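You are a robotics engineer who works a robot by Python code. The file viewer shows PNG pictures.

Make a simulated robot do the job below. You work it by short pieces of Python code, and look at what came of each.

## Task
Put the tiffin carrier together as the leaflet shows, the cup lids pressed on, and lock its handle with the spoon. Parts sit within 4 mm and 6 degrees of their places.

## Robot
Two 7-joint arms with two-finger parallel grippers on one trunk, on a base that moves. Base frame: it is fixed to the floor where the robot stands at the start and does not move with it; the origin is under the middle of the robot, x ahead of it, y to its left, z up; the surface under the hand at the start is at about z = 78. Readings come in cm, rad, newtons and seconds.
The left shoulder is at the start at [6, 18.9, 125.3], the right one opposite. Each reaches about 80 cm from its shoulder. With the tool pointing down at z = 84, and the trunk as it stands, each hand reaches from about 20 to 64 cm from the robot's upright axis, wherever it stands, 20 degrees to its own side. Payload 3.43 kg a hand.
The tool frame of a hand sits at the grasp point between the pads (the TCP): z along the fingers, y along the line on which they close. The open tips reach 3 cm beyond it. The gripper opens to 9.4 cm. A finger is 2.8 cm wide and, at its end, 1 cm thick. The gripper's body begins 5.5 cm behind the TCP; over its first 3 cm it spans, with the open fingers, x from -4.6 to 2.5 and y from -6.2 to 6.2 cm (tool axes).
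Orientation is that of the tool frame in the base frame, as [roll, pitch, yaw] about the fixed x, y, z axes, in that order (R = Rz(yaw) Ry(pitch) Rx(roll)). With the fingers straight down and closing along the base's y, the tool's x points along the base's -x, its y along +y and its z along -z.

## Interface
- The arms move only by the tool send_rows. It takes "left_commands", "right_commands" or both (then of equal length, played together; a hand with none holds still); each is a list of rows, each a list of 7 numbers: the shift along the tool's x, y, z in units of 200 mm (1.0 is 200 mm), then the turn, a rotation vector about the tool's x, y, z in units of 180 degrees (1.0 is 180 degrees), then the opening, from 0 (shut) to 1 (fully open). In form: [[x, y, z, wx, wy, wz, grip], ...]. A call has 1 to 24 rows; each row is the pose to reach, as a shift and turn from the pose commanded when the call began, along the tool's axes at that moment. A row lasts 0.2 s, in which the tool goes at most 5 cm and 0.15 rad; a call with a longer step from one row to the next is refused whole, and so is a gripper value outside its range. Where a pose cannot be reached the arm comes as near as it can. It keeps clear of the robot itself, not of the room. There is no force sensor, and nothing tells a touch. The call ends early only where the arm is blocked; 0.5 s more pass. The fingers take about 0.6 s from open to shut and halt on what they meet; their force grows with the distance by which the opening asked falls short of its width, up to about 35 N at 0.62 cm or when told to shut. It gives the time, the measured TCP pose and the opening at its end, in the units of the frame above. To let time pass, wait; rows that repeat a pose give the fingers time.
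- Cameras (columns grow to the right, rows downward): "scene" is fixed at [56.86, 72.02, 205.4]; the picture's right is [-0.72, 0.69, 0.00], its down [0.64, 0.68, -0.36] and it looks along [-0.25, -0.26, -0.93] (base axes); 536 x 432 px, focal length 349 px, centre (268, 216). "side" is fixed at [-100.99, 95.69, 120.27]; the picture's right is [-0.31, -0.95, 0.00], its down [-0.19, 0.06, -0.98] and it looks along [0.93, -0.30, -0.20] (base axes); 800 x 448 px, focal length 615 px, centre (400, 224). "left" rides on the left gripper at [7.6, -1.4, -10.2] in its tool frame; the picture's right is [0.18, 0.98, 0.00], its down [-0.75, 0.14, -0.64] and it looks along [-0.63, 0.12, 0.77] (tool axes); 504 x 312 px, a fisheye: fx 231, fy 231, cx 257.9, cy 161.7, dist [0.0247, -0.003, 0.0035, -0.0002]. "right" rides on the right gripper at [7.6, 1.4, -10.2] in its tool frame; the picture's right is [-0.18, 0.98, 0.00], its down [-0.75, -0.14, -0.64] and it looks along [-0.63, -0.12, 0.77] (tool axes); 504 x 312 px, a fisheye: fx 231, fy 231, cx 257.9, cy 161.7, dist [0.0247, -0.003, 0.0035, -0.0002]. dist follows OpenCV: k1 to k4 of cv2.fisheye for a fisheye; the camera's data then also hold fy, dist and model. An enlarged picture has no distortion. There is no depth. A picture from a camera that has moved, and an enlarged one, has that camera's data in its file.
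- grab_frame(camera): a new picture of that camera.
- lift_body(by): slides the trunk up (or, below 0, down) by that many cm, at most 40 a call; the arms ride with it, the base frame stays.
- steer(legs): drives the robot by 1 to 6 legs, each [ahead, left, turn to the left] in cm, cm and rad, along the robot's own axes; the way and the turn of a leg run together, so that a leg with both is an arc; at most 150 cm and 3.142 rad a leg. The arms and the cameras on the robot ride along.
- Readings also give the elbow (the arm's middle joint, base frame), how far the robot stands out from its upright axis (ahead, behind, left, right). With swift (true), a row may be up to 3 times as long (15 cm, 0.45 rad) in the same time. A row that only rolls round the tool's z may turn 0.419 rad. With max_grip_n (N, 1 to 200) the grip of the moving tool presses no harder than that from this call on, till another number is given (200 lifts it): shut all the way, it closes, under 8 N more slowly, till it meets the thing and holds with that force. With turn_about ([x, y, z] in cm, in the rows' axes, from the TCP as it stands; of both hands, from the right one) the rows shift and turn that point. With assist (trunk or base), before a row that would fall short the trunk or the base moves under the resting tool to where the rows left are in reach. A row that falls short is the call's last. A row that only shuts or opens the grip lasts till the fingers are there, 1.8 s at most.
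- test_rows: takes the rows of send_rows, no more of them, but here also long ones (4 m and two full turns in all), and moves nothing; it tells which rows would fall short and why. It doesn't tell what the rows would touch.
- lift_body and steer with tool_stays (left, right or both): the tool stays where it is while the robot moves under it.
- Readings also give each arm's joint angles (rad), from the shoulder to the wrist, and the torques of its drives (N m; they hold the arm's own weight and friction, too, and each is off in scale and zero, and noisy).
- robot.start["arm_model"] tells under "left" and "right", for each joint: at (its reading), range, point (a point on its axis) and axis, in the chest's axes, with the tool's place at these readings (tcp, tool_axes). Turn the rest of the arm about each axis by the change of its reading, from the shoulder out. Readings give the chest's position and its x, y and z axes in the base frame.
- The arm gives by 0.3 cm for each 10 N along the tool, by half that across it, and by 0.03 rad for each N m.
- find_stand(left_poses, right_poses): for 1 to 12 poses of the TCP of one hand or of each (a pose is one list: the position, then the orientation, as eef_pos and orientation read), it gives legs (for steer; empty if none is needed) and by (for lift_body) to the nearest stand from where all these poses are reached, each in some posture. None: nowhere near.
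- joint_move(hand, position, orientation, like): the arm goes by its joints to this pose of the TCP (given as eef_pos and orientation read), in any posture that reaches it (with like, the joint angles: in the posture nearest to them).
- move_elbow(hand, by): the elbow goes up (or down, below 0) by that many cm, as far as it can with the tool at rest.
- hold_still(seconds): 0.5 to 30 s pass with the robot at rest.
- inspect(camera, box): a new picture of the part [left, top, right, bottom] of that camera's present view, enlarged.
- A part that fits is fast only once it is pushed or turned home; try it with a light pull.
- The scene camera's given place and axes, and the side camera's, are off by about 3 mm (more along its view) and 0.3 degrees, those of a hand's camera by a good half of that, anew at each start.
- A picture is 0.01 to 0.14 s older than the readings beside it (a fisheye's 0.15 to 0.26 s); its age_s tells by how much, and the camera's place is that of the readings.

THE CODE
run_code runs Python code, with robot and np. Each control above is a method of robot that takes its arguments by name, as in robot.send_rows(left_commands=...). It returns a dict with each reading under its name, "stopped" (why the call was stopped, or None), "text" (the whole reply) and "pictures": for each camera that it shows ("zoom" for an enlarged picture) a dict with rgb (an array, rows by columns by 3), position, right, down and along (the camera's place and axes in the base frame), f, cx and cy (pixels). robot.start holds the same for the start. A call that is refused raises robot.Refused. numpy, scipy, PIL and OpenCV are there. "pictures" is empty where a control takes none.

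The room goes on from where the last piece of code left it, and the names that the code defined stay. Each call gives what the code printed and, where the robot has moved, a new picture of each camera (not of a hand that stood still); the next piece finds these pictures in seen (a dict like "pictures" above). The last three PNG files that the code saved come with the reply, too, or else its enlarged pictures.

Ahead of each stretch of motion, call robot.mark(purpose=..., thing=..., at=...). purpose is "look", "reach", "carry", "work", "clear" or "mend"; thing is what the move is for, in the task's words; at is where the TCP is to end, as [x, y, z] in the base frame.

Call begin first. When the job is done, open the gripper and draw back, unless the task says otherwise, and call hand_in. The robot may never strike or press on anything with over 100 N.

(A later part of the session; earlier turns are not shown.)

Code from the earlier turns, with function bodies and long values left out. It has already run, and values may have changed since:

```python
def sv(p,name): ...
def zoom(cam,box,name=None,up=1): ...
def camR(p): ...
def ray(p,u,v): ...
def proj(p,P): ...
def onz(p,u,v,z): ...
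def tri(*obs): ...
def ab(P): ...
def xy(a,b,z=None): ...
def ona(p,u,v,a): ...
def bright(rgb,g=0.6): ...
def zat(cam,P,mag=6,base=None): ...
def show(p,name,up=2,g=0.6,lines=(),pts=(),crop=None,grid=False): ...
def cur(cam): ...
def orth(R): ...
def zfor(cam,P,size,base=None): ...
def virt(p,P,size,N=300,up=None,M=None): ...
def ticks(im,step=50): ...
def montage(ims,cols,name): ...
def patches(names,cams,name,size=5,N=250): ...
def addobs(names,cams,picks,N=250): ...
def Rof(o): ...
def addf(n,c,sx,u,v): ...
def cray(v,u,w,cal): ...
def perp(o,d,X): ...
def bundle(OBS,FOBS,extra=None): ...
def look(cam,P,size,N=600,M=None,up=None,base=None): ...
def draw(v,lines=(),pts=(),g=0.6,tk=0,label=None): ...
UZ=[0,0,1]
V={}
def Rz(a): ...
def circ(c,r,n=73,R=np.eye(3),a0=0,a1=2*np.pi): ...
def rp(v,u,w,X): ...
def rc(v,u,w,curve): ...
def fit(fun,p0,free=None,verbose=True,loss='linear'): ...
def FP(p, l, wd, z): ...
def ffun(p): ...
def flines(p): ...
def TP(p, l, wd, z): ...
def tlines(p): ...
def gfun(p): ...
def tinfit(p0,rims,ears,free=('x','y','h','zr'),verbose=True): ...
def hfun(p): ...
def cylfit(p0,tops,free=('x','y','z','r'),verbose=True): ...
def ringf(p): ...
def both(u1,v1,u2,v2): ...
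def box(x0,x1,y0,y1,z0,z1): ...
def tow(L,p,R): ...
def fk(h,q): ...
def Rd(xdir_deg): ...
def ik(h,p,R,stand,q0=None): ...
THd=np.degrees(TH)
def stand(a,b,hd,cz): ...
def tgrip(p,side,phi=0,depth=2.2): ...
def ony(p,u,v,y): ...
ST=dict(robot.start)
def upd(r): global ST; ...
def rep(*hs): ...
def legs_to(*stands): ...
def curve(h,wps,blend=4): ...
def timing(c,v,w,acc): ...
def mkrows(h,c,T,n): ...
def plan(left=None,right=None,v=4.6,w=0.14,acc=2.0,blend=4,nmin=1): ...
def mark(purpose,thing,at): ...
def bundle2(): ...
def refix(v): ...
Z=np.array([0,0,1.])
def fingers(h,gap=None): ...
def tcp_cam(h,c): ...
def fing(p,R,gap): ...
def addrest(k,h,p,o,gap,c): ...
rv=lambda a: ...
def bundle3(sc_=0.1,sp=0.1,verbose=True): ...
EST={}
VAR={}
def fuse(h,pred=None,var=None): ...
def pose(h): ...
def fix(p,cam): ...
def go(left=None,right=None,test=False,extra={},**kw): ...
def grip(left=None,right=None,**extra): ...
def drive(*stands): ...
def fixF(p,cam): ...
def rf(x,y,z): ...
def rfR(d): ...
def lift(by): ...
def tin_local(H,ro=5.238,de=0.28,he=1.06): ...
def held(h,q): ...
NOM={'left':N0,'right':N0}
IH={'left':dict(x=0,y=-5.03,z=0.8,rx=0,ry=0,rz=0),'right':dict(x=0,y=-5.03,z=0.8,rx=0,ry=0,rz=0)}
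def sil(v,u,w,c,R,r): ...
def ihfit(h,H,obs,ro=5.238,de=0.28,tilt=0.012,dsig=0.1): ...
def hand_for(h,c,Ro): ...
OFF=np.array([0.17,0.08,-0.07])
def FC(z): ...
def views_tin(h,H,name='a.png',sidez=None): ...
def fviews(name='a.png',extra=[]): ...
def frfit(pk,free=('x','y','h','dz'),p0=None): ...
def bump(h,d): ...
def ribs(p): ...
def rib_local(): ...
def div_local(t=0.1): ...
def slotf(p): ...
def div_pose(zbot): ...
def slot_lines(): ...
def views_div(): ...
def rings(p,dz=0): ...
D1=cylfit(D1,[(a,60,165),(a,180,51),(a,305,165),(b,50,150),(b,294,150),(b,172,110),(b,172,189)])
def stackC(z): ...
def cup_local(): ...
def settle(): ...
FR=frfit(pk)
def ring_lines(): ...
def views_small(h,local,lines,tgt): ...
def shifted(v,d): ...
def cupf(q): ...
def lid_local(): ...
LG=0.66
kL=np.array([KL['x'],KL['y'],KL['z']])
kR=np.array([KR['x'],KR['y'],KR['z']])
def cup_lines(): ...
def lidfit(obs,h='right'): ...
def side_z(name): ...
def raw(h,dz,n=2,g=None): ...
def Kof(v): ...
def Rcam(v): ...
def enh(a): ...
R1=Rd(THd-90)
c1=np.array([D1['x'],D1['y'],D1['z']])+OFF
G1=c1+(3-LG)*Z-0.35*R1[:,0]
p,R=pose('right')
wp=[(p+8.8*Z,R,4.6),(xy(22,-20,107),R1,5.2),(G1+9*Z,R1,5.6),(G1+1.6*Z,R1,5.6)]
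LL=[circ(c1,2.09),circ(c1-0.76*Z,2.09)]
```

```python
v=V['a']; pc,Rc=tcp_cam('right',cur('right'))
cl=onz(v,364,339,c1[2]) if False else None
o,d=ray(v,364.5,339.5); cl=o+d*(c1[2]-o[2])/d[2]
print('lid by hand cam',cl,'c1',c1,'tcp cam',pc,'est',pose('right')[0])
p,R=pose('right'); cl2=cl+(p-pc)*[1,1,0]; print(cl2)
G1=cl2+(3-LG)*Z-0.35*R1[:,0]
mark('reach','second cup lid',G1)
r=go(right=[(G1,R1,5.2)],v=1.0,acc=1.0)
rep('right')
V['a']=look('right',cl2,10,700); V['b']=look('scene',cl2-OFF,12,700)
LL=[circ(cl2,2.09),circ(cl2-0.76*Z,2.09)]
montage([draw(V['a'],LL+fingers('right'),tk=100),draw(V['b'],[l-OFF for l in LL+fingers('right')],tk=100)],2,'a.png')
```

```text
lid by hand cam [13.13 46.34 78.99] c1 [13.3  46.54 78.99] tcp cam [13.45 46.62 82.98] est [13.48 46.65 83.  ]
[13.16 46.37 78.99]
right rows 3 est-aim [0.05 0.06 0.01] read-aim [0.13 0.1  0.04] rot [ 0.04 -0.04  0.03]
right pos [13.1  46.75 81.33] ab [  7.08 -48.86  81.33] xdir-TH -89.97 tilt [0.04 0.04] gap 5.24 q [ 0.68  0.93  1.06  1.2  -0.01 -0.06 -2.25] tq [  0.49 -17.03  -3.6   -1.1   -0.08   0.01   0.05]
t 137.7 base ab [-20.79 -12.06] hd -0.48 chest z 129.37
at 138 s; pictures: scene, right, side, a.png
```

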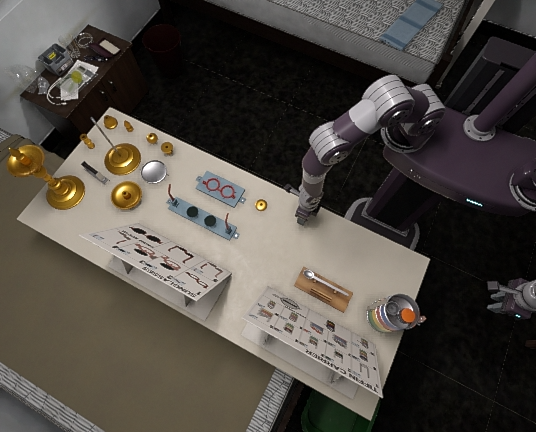

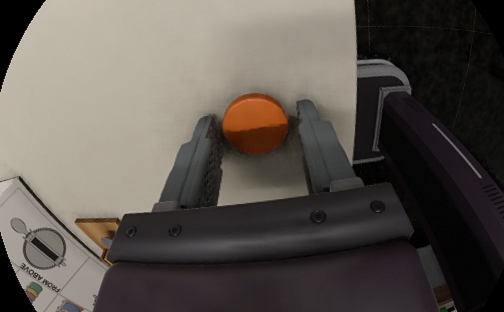

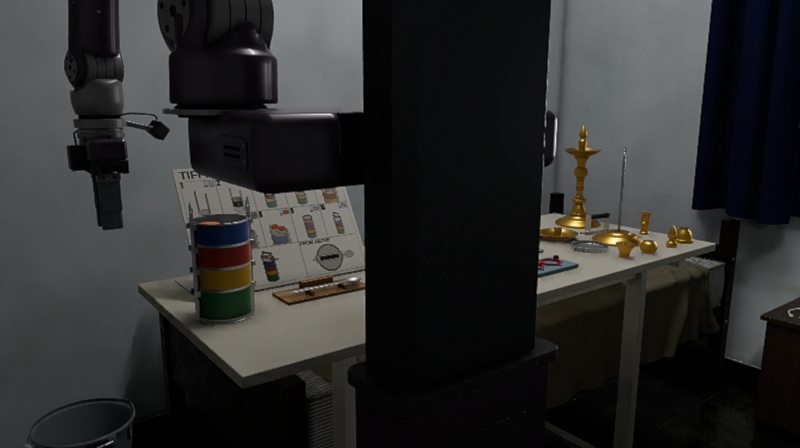

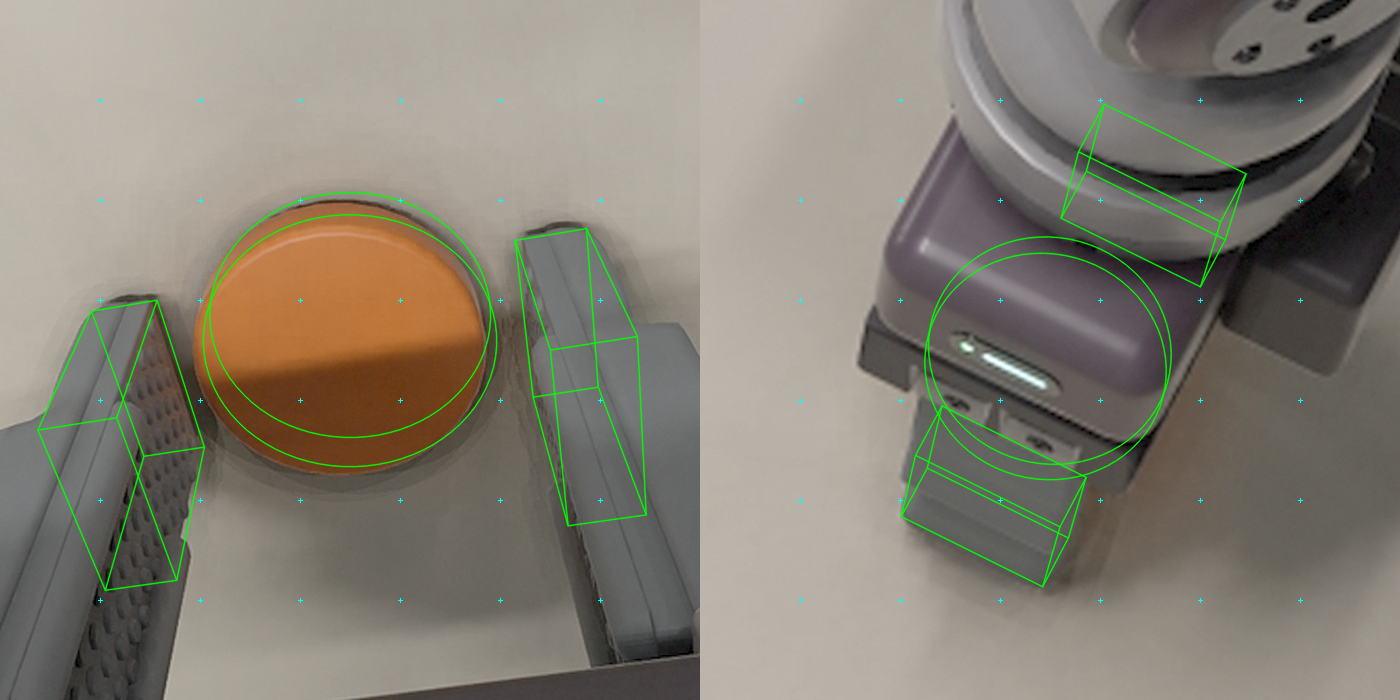

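```python
r=grip(right=0); print(ST['right_finger_gap'])
IH['right']=dict(x=0.3,y=0,z=2.34,rx=0,ry=0,rz=0)
c,Ro=held('right',IH['right'])
V['a']=look('right',c,8,800)
montage([draw(V['a'],tow(lid_local(),c,Ro)+fingers('right'),tk=100),draw(V['a'],tk=100)],2,'a.png'); rep('right')
```

```text
4.03
right pos [13.08 46.72 81.34] ab [  7.04 -48.88  81.34] xdir-TH -89.95 tilt [-0.13  0.06] gap 4.03 q [ 0.68  0.93  1.06  1.2   0.   -0.05 -2.26] tq [ -0.16 -16.48  -3.91  -1.48   0.07   0.11  -0.13]
t 138.8 base ab [-20.79 -12.06] hd -0.48 chest z 129.37
at 139 s; pictures: scene, right, side, a.png
```

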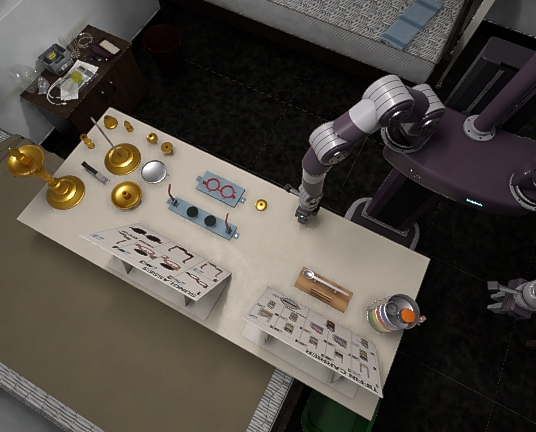

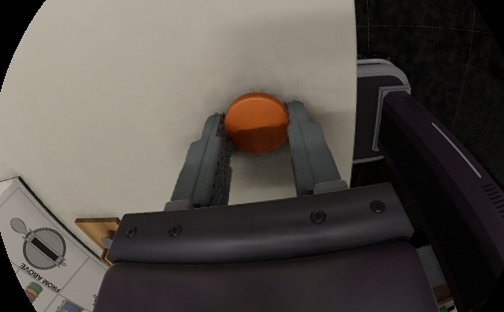

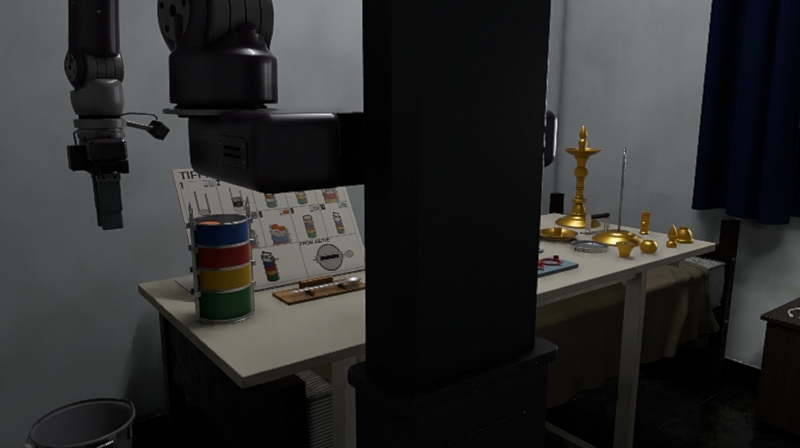

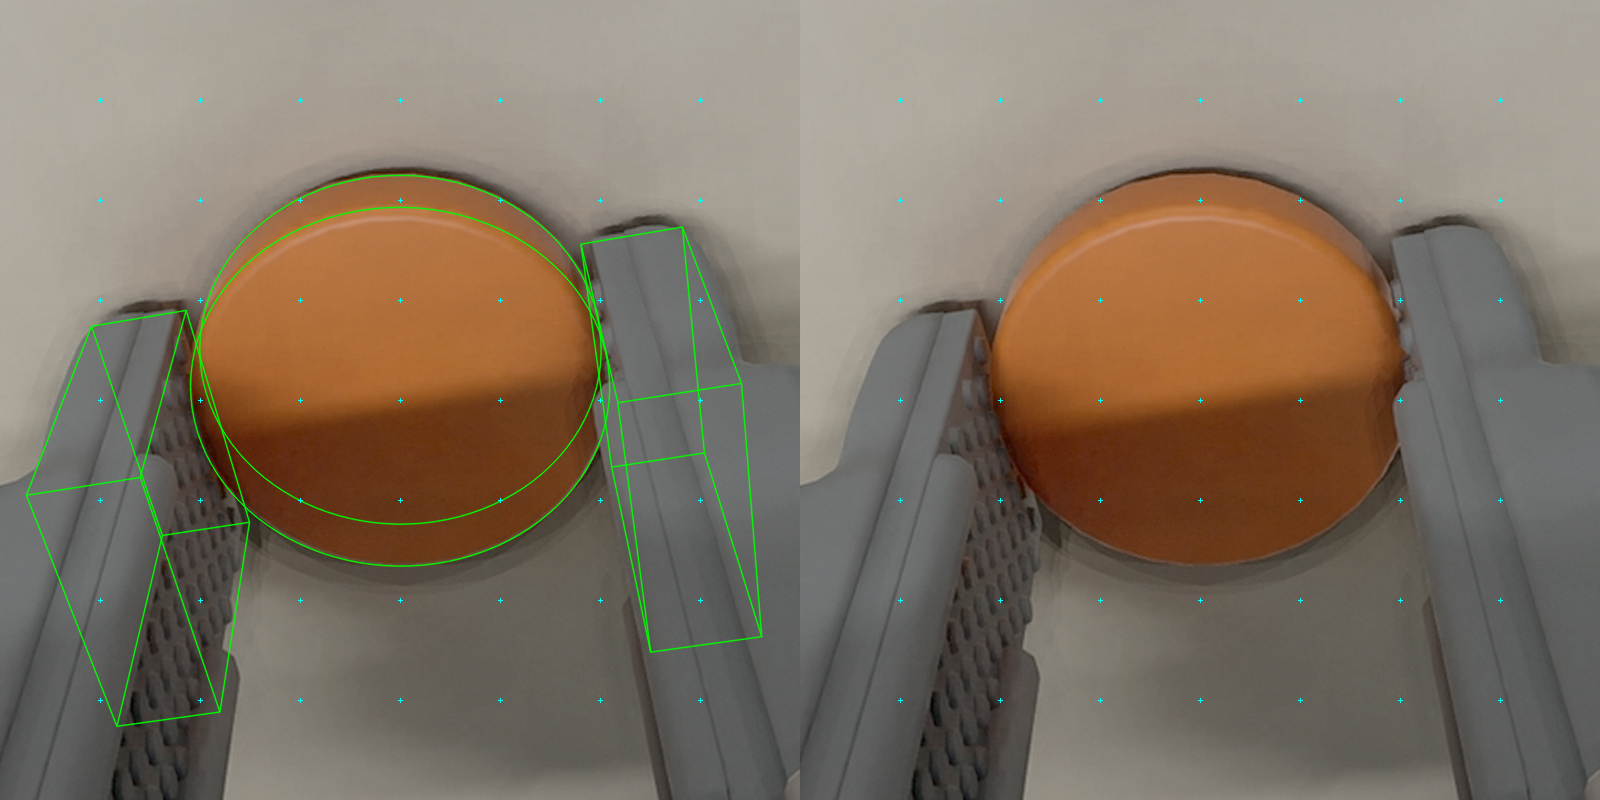

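```python
v1=look('scene',np.array([19.7,92,96.5]),14,900); montage([draw(v1,cup_lines()+[circ(kL+0.76*Z,2.09)]+flines(FR))],1,'a.png')
T1,RT=hand_for('right',kR+OFF+1.6*Z,R1@NOM['right'])
p,R=pose('right')
wp=[(p+9*Z,R,0),(xy(22,-22,107.5),RT,0),(np.r_[T1[:2],107.8],RT,0),(T1,RT,0)]
rows=go(right=wp,test=True,blend=4.5,acc=1.3); print(T1,ab(T1))
```

```text
rows 18
every row is in reach
[20.63 90.2  99.79] [27.91 -9.99 99.79]
at 139 s; pictures: scene, side, a.png
```

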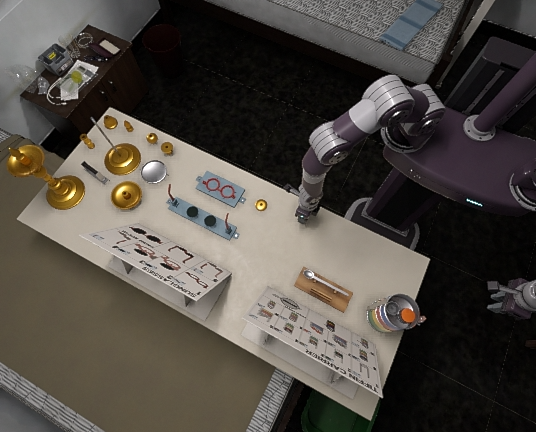

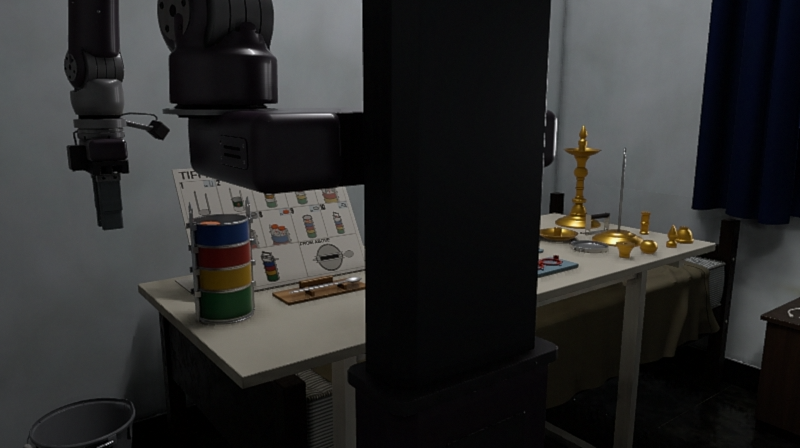

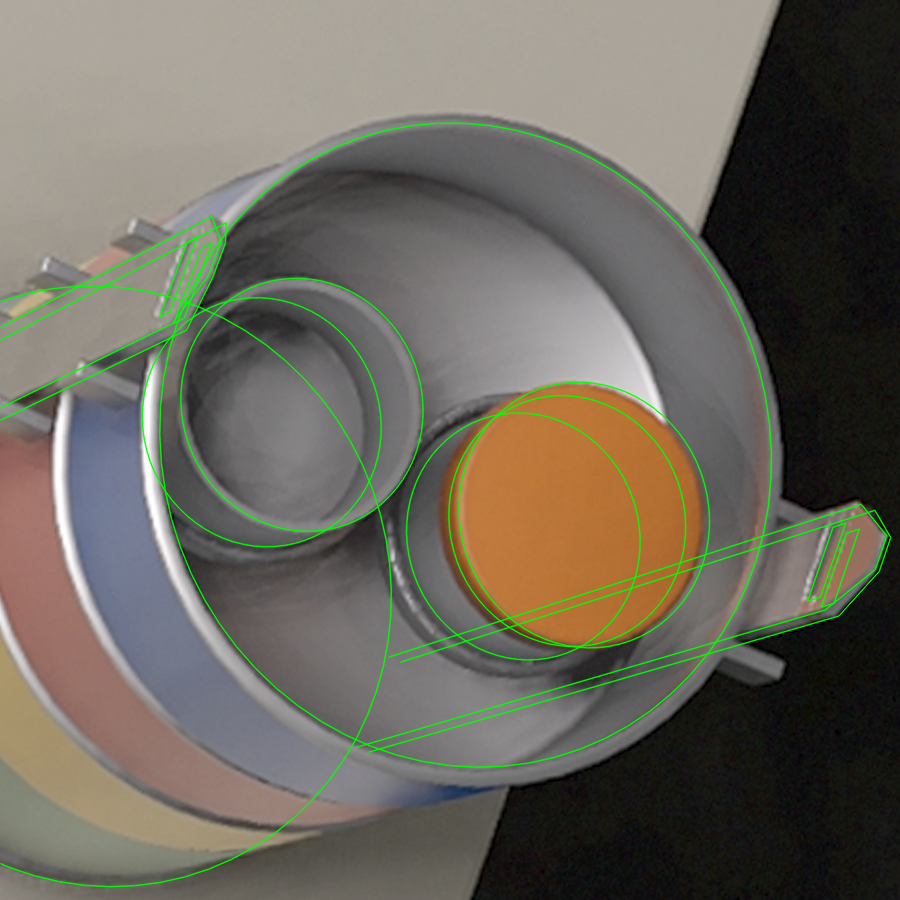

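```python
mark('carry','second cup lid',T1)
r=go(right=wp,blend=4.5,acc=1.1); settle(); fuse('right',EST['right'][0],VAR['right']); rep('right')
views_small('right',lid_local(),cup_lines(),kR+0.76*Z)
```

```text
right rows 18 est-aim [ 0.03  0.09 -0.08] read-aim [ 0.06  0.09 -0.06] rot [-0.14 -0.02 -0.03]
right pos [20.67 90.31 99.7 ] ab [27.98 -9.9  99.7 ] xdir-TH -90.04 tilt [ 0.03 -0.14] gap 4.03 q [-0.47  0.95  0.37  1.21 -0.01  0.61 -1.1 ] tq [ -0.19 -22.61  -7.37  -5.1    0.     0.1   -0.03]
t 143.9 base ab [-20.79 -12.06] hd -0.48 chest z 130.63
object - target [0.04 0.11 0.75]
at 144 s; pictures: scene, right, side, a.png
```

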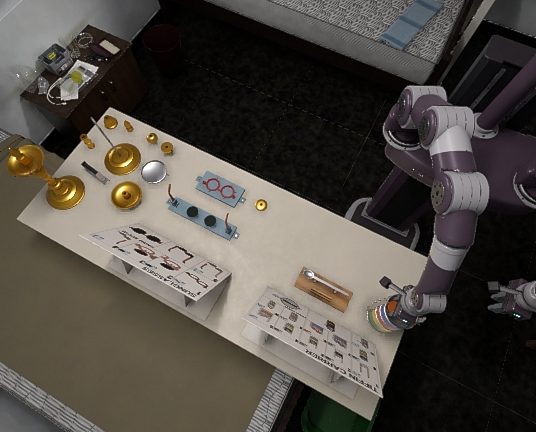

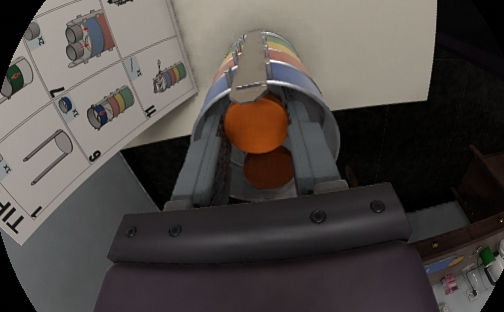

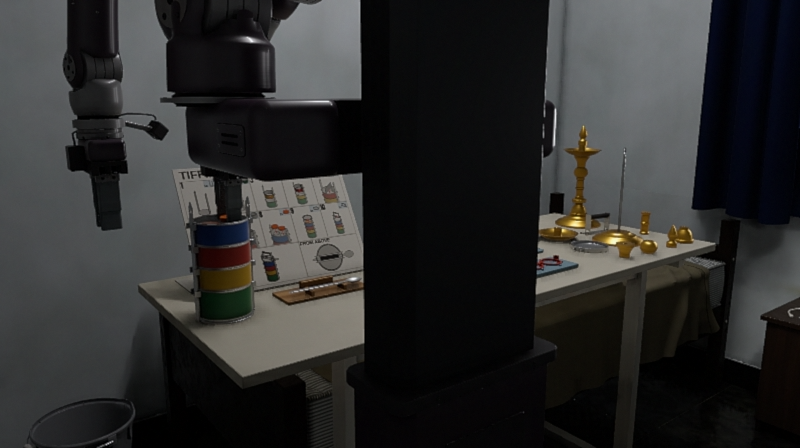

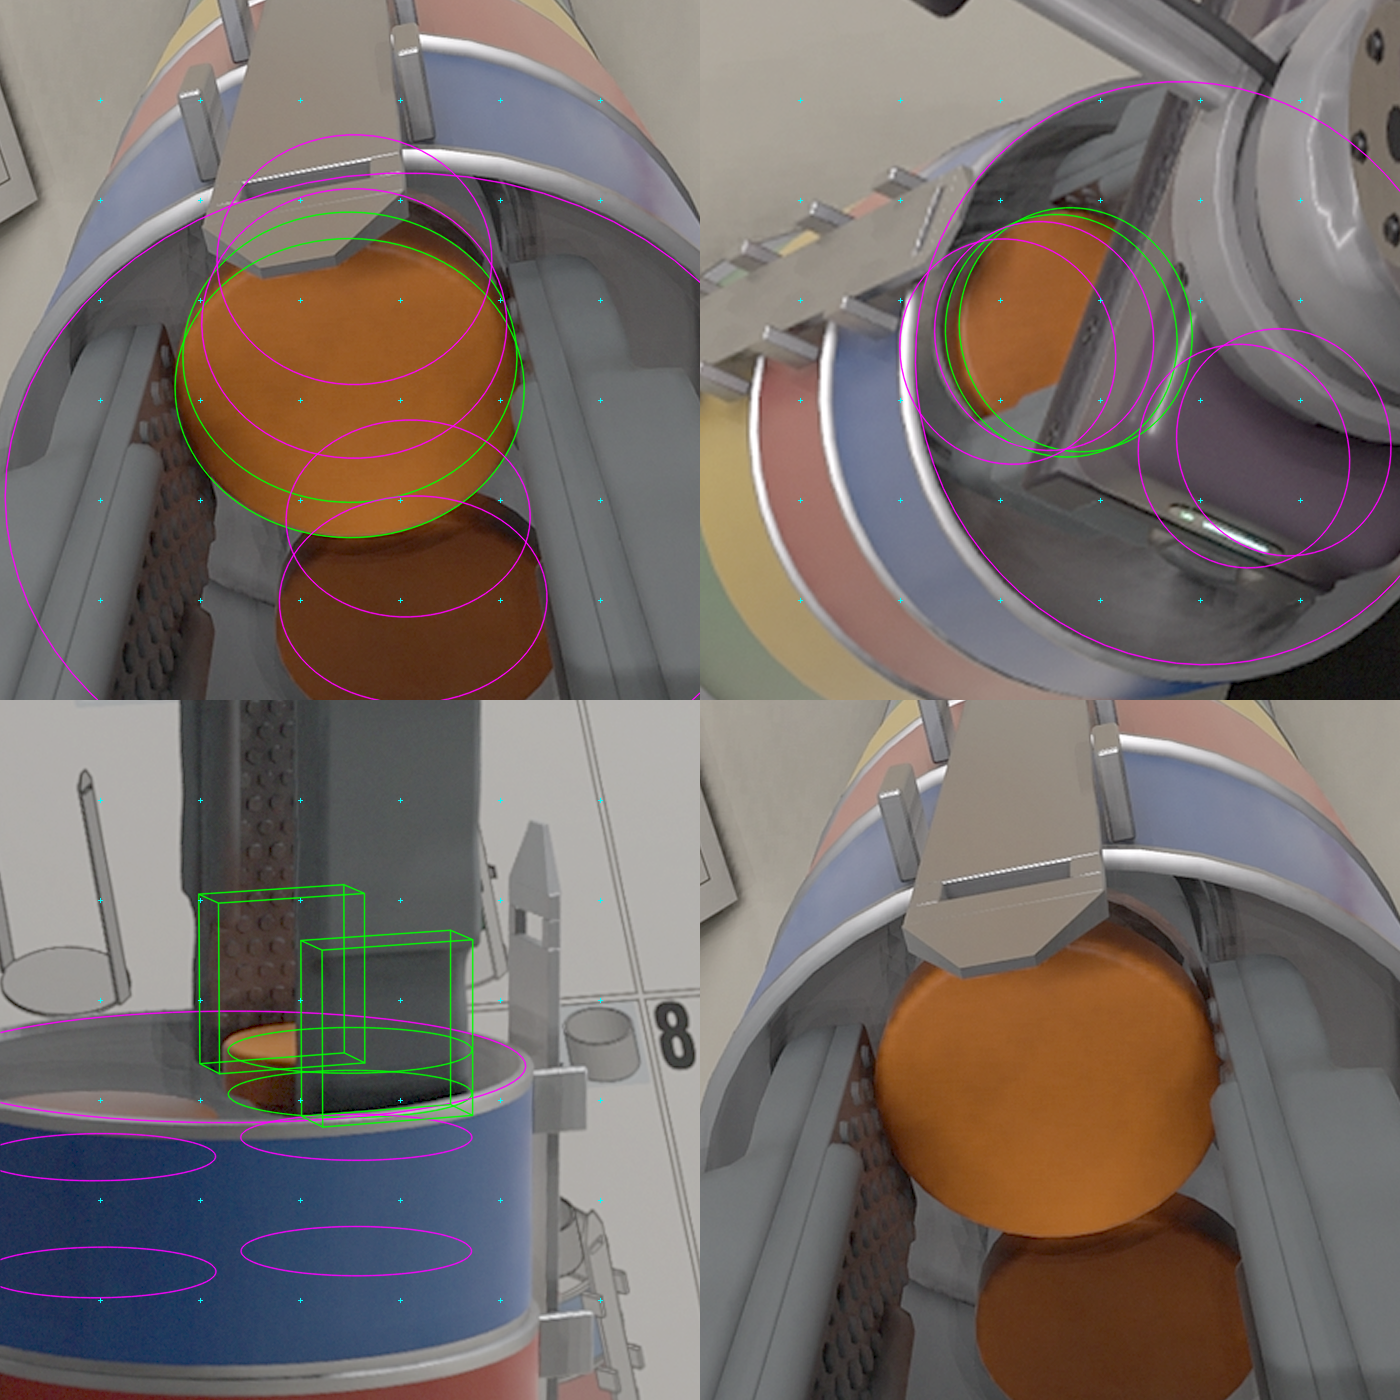

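```python
c,Ro=held('right',IH['right'])
V['a']=look('right',c-1.0*Z,6,900); V['b']=look('scene',c-1.0*Z-OFF,6.5,900)
montage([draw(V['a'],tk=100,g=0.45),draw(V['b'],tk=100,g=0.45),draw(V['a'],tow(lid_local(),c,Ro)+[(circ(kR+OFF,1.995),(255,0,255))],g=0.45),draw(V['b'],tow(lid_local(),c-OFF,Ro)+[(circ(kR,1.995),(255,0,255))],g=0.45)],2,'a.png')
```

```text
at 144 s; pictures: a.png
```

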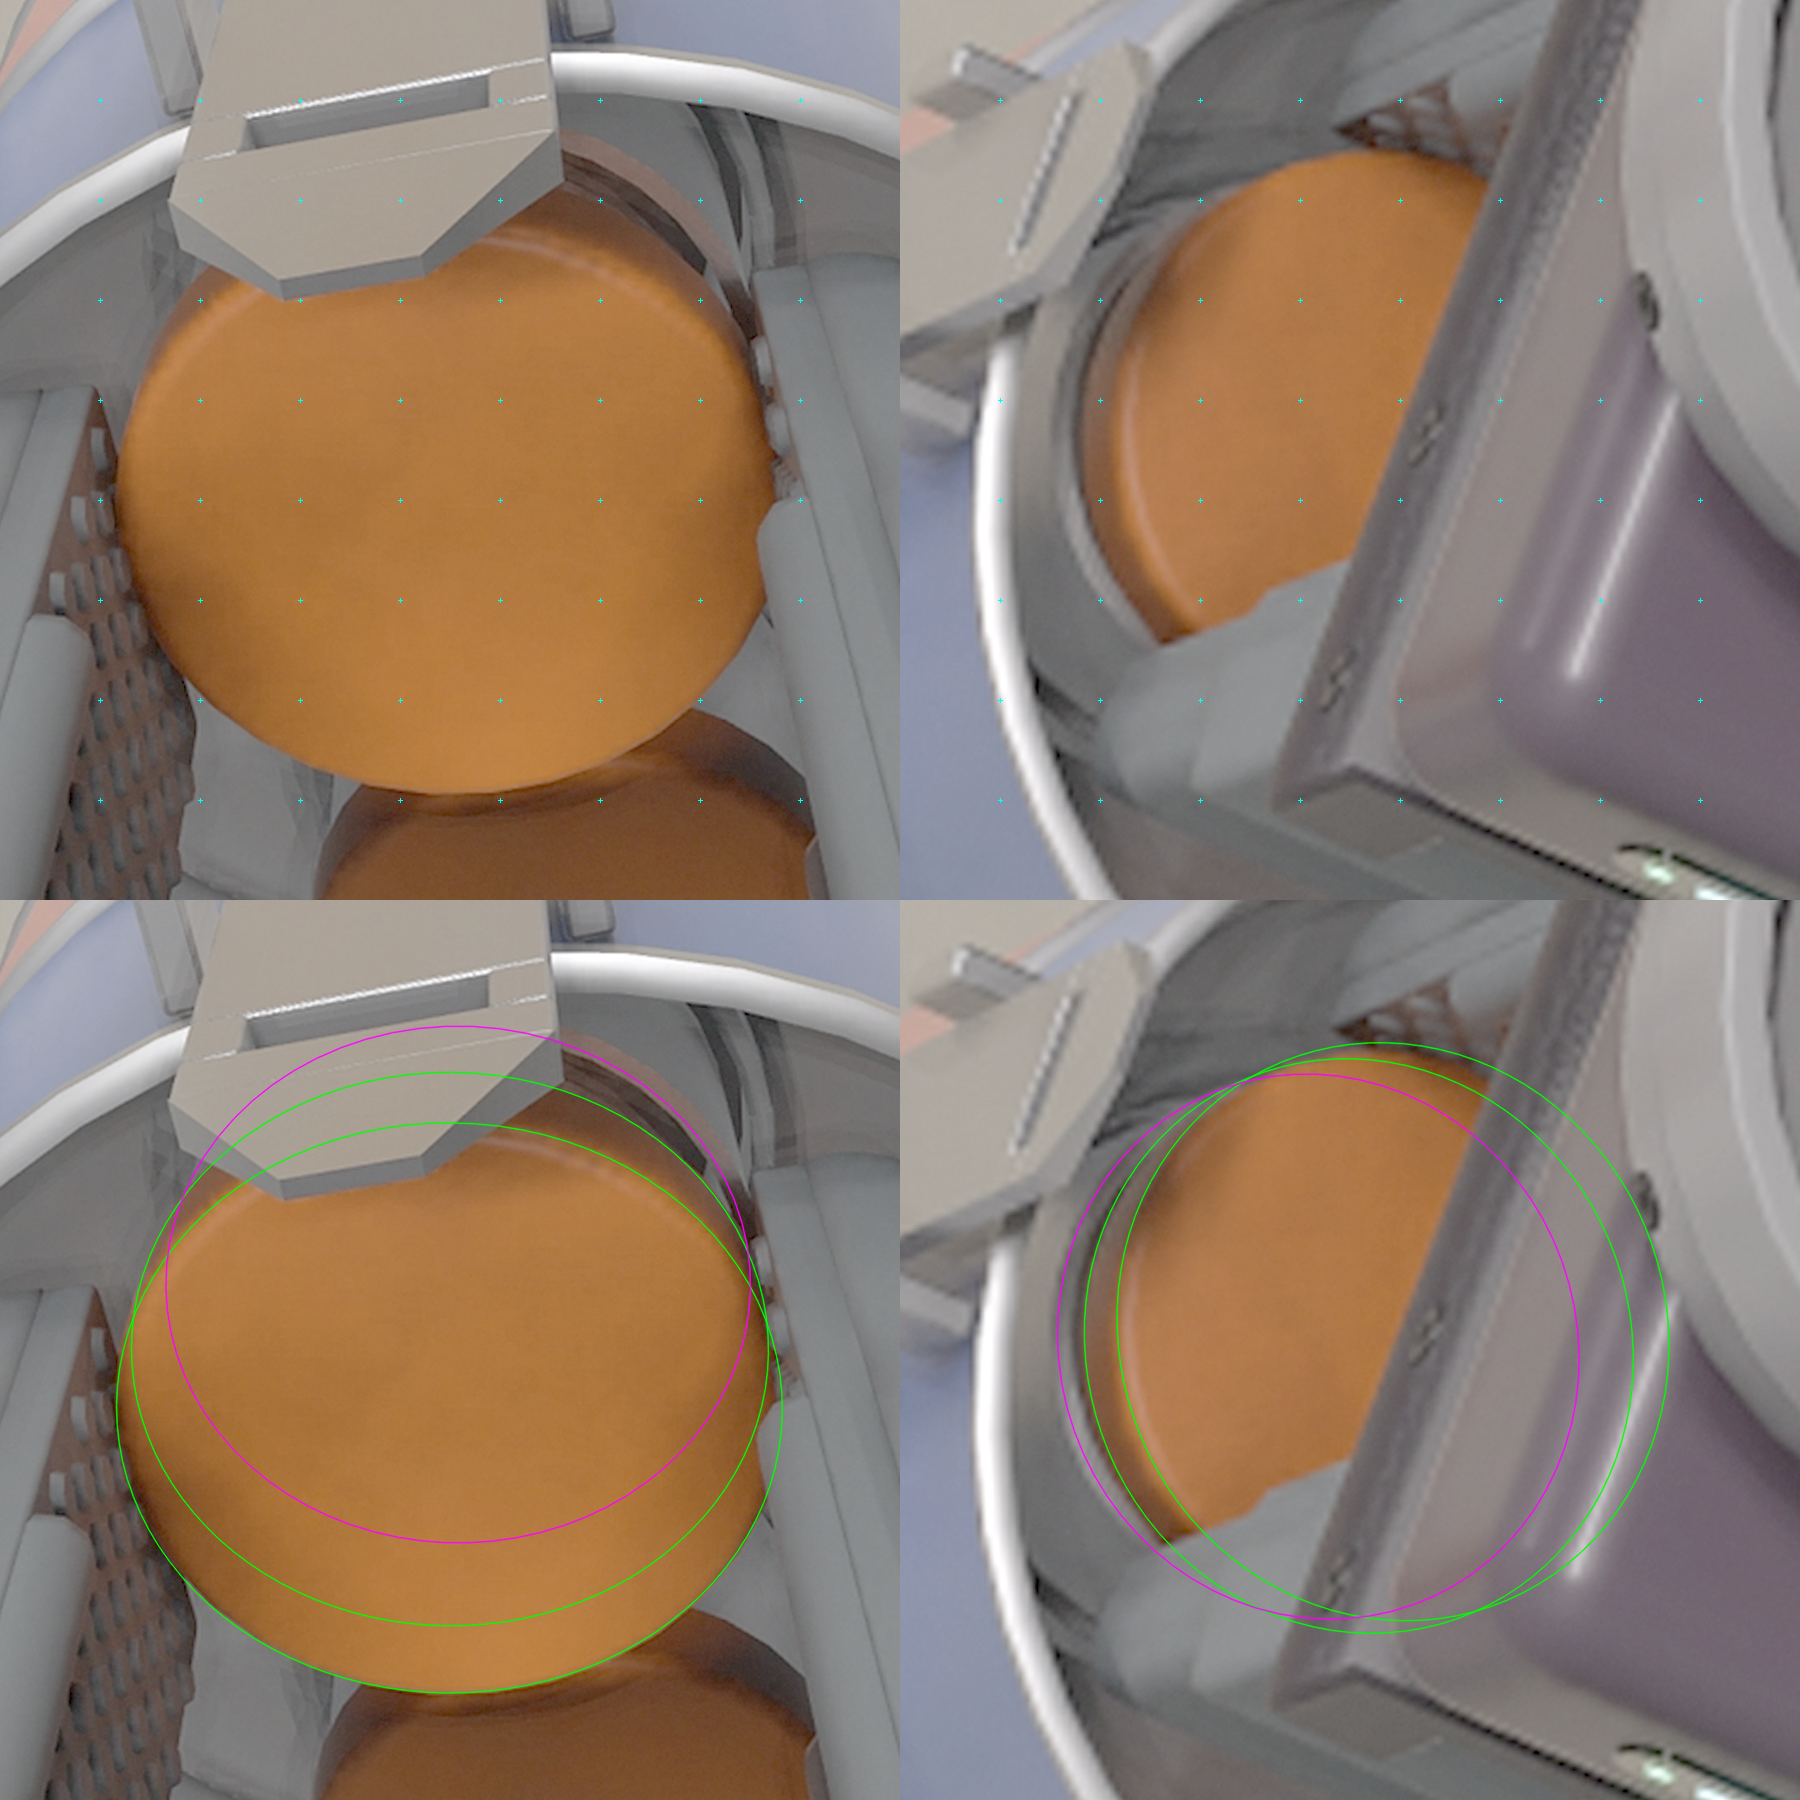

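```python
a_,b_,c_=V['a'],V['b'],V['c']
obs=[('kR',a_,565,128),('kR',a_,620,150),('kR',a_,680,191),('kR',a_,722,236),('skirt',a_,565,187),('skirt',a_,620,211),('skirt',a_,680,252),('top',a_,450,793),('top',a_,300,765),('top',a_,600,762),('top',a_,200,697),('sil',a_,121,470),
('skirt',b_,182,440),('skirt',b_,205,560),('skirt',b_,260,640),('top',b_,470,150),('top',b_,560,166),('sil',c_,222,365),('top',c_,275,324)]
E0=pose('right')[0]
lidfit(obs); c,Ro=held('right',IH['right']); print('lid - target',c-OFF-(kR+0.76*Z))
```

```text
{'x': 0.354, 'y': 0.023, 'z': 2.211, 'dx': 0.102, 'dy': 0.08, 'dz': 0.017} rms 0.025 max 0.072
lid - target [0.14 0.13 0.9 ]
at 144 s; pictures: none, as the robot has not moved
```

```python
IH['right'].update(x=0.31,y=0.0,z=2.31)
p,R=pose('right'); dl=np.array([-0.11,-0.14,0])
mark('work','second cup lid: press on',p+dl-0.83*Z)
steps=[dl*0.8-0.1*Z,dl-0.3*Z,dl-0.55*Z,dl-0.85*Z,dl-1.2*Z,dl-1.5*Z]
r=upd(robot.send_rows(right_commands=[[float(x) for x in R.T@s/20]+[0,0,0,0] for s in steps]))
print(ST['right_eef_pos'],p,ST['right_joint torques'],ST['right_finger_gap'])
fuse('right'); rep('right')
V['a']=look('right',kR+OFF,7,800); V['b']=look('scene',kR,7,800); V['c']=look('side',kR+0.8*Z,12,800,up=UZ)
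LL=tow(lid_local(),kR+0.76*Z,np.eye(3))
montage([draw(V['a'],[l+OFF for l in LL],tk=100,g=0.45),draw(V['b'],LL,tk=100,g=0.45),draw(V['c'],LL+tow(lid_local(),kL+0.76*Z,np.eye(3))+[l-OFF for l in fingers('right')],tk=100,g=0.45)],2,'a.png')
```

```text
[20.72, 90.18, 98.76] [20.77 90.39 99.72] [-1.32, -15.88, -4.13, -2.65, 0.2, -0.17, -0.02] 4.03
right pos [20.65 90.2  98.73] ab [ 27.92 -10.    98.73] xdir-TH -90.04 tilt [ 0.37 -0.1 ] gap 4.03 q [-0.47  0.97  0.38  1.2  -0.01  0.59 -1.1 ] tq [ -1.32 -15.88  -4.13  -2.65   0.2   -0.17  -0.02]
t 145.3 base ab [-20.79 -12.06] hd -0.48 chest z 130.65
at 145 s; pictures: scene, right, side, a.png
```

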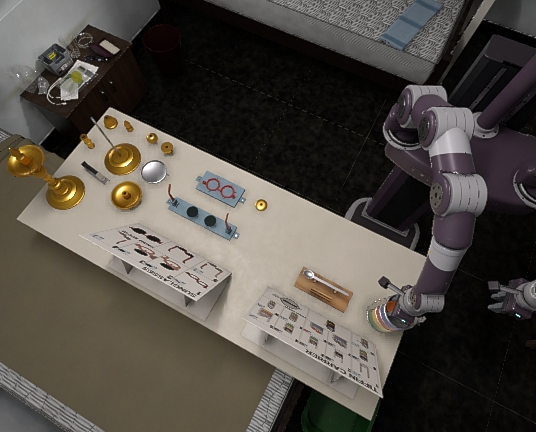

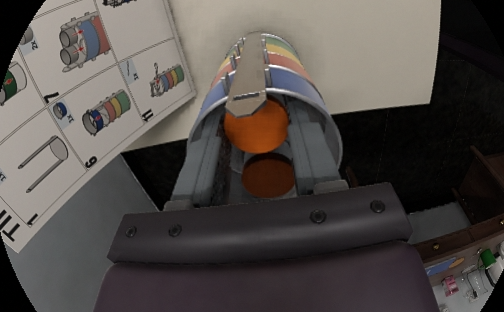

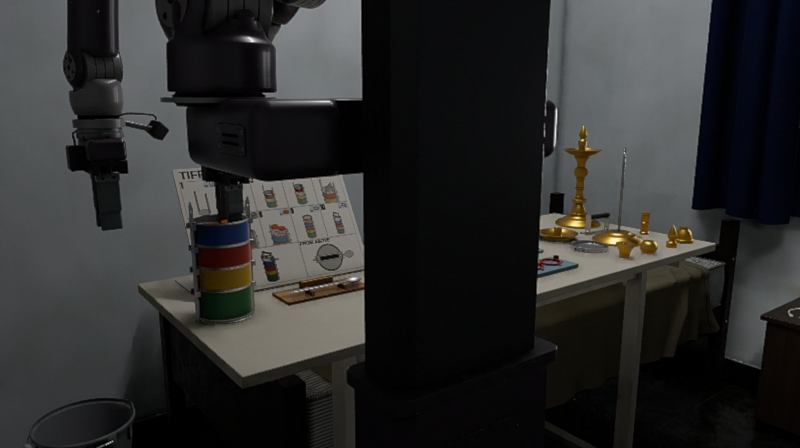

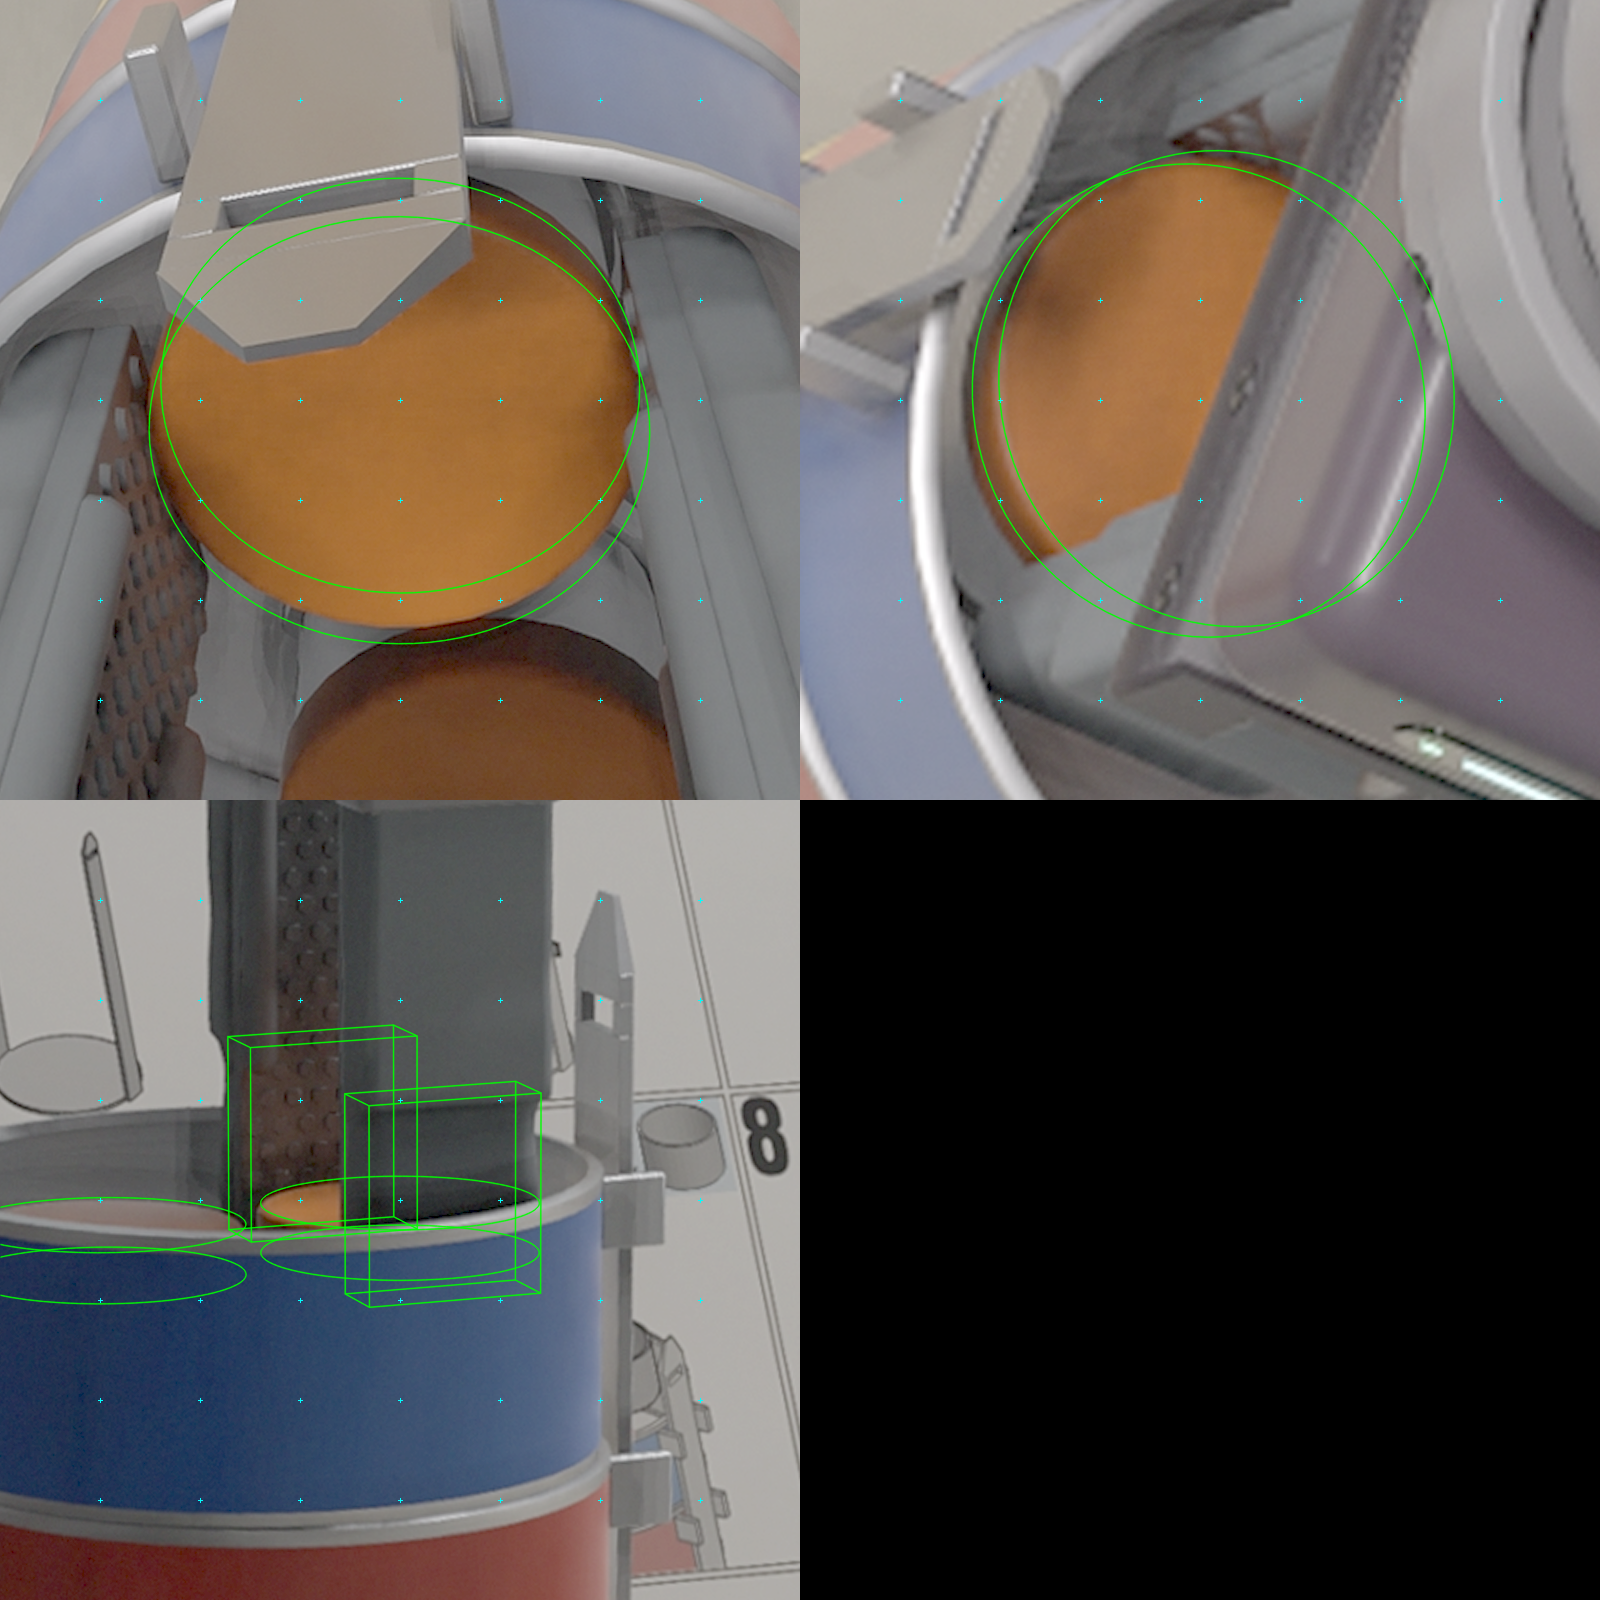

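```python
r=raw('right',-0.22,1); print(ST['right_eef_pos'],ST['right_joint torques'])
vb=look('right',kR+OFF,7,800)
mark('work','second cup lid: light pull to try it',[20.65,90.2,99.15])
r=raw('right',1.15,2); print(ST['right_eef_pos'],ST['right_joint torques'])
va=look('right',kR+OFF+0.35*Z,7,800); vsa=look('scene',kR,7,800)
montage([draw(vb,tk=100,g=0.45),draw(va,tk=100,g=0.45),draw(V['b'],tk=100,g=0.45),draw(vsa,tk=100,g=0.45)],2,'a.png')
```

```text
[20.73, 90.2, 98.75] [-0.76, -11.88, -3.5, -2.54, 0.11, -0.31, 0.02]
[20.69, 90.27, 99.17] [-0.18, -22.5, -7.6, -5.13, -0.05, 0.15, -0.01]
at 147 s; pictures: scene, right, side, a.png
```

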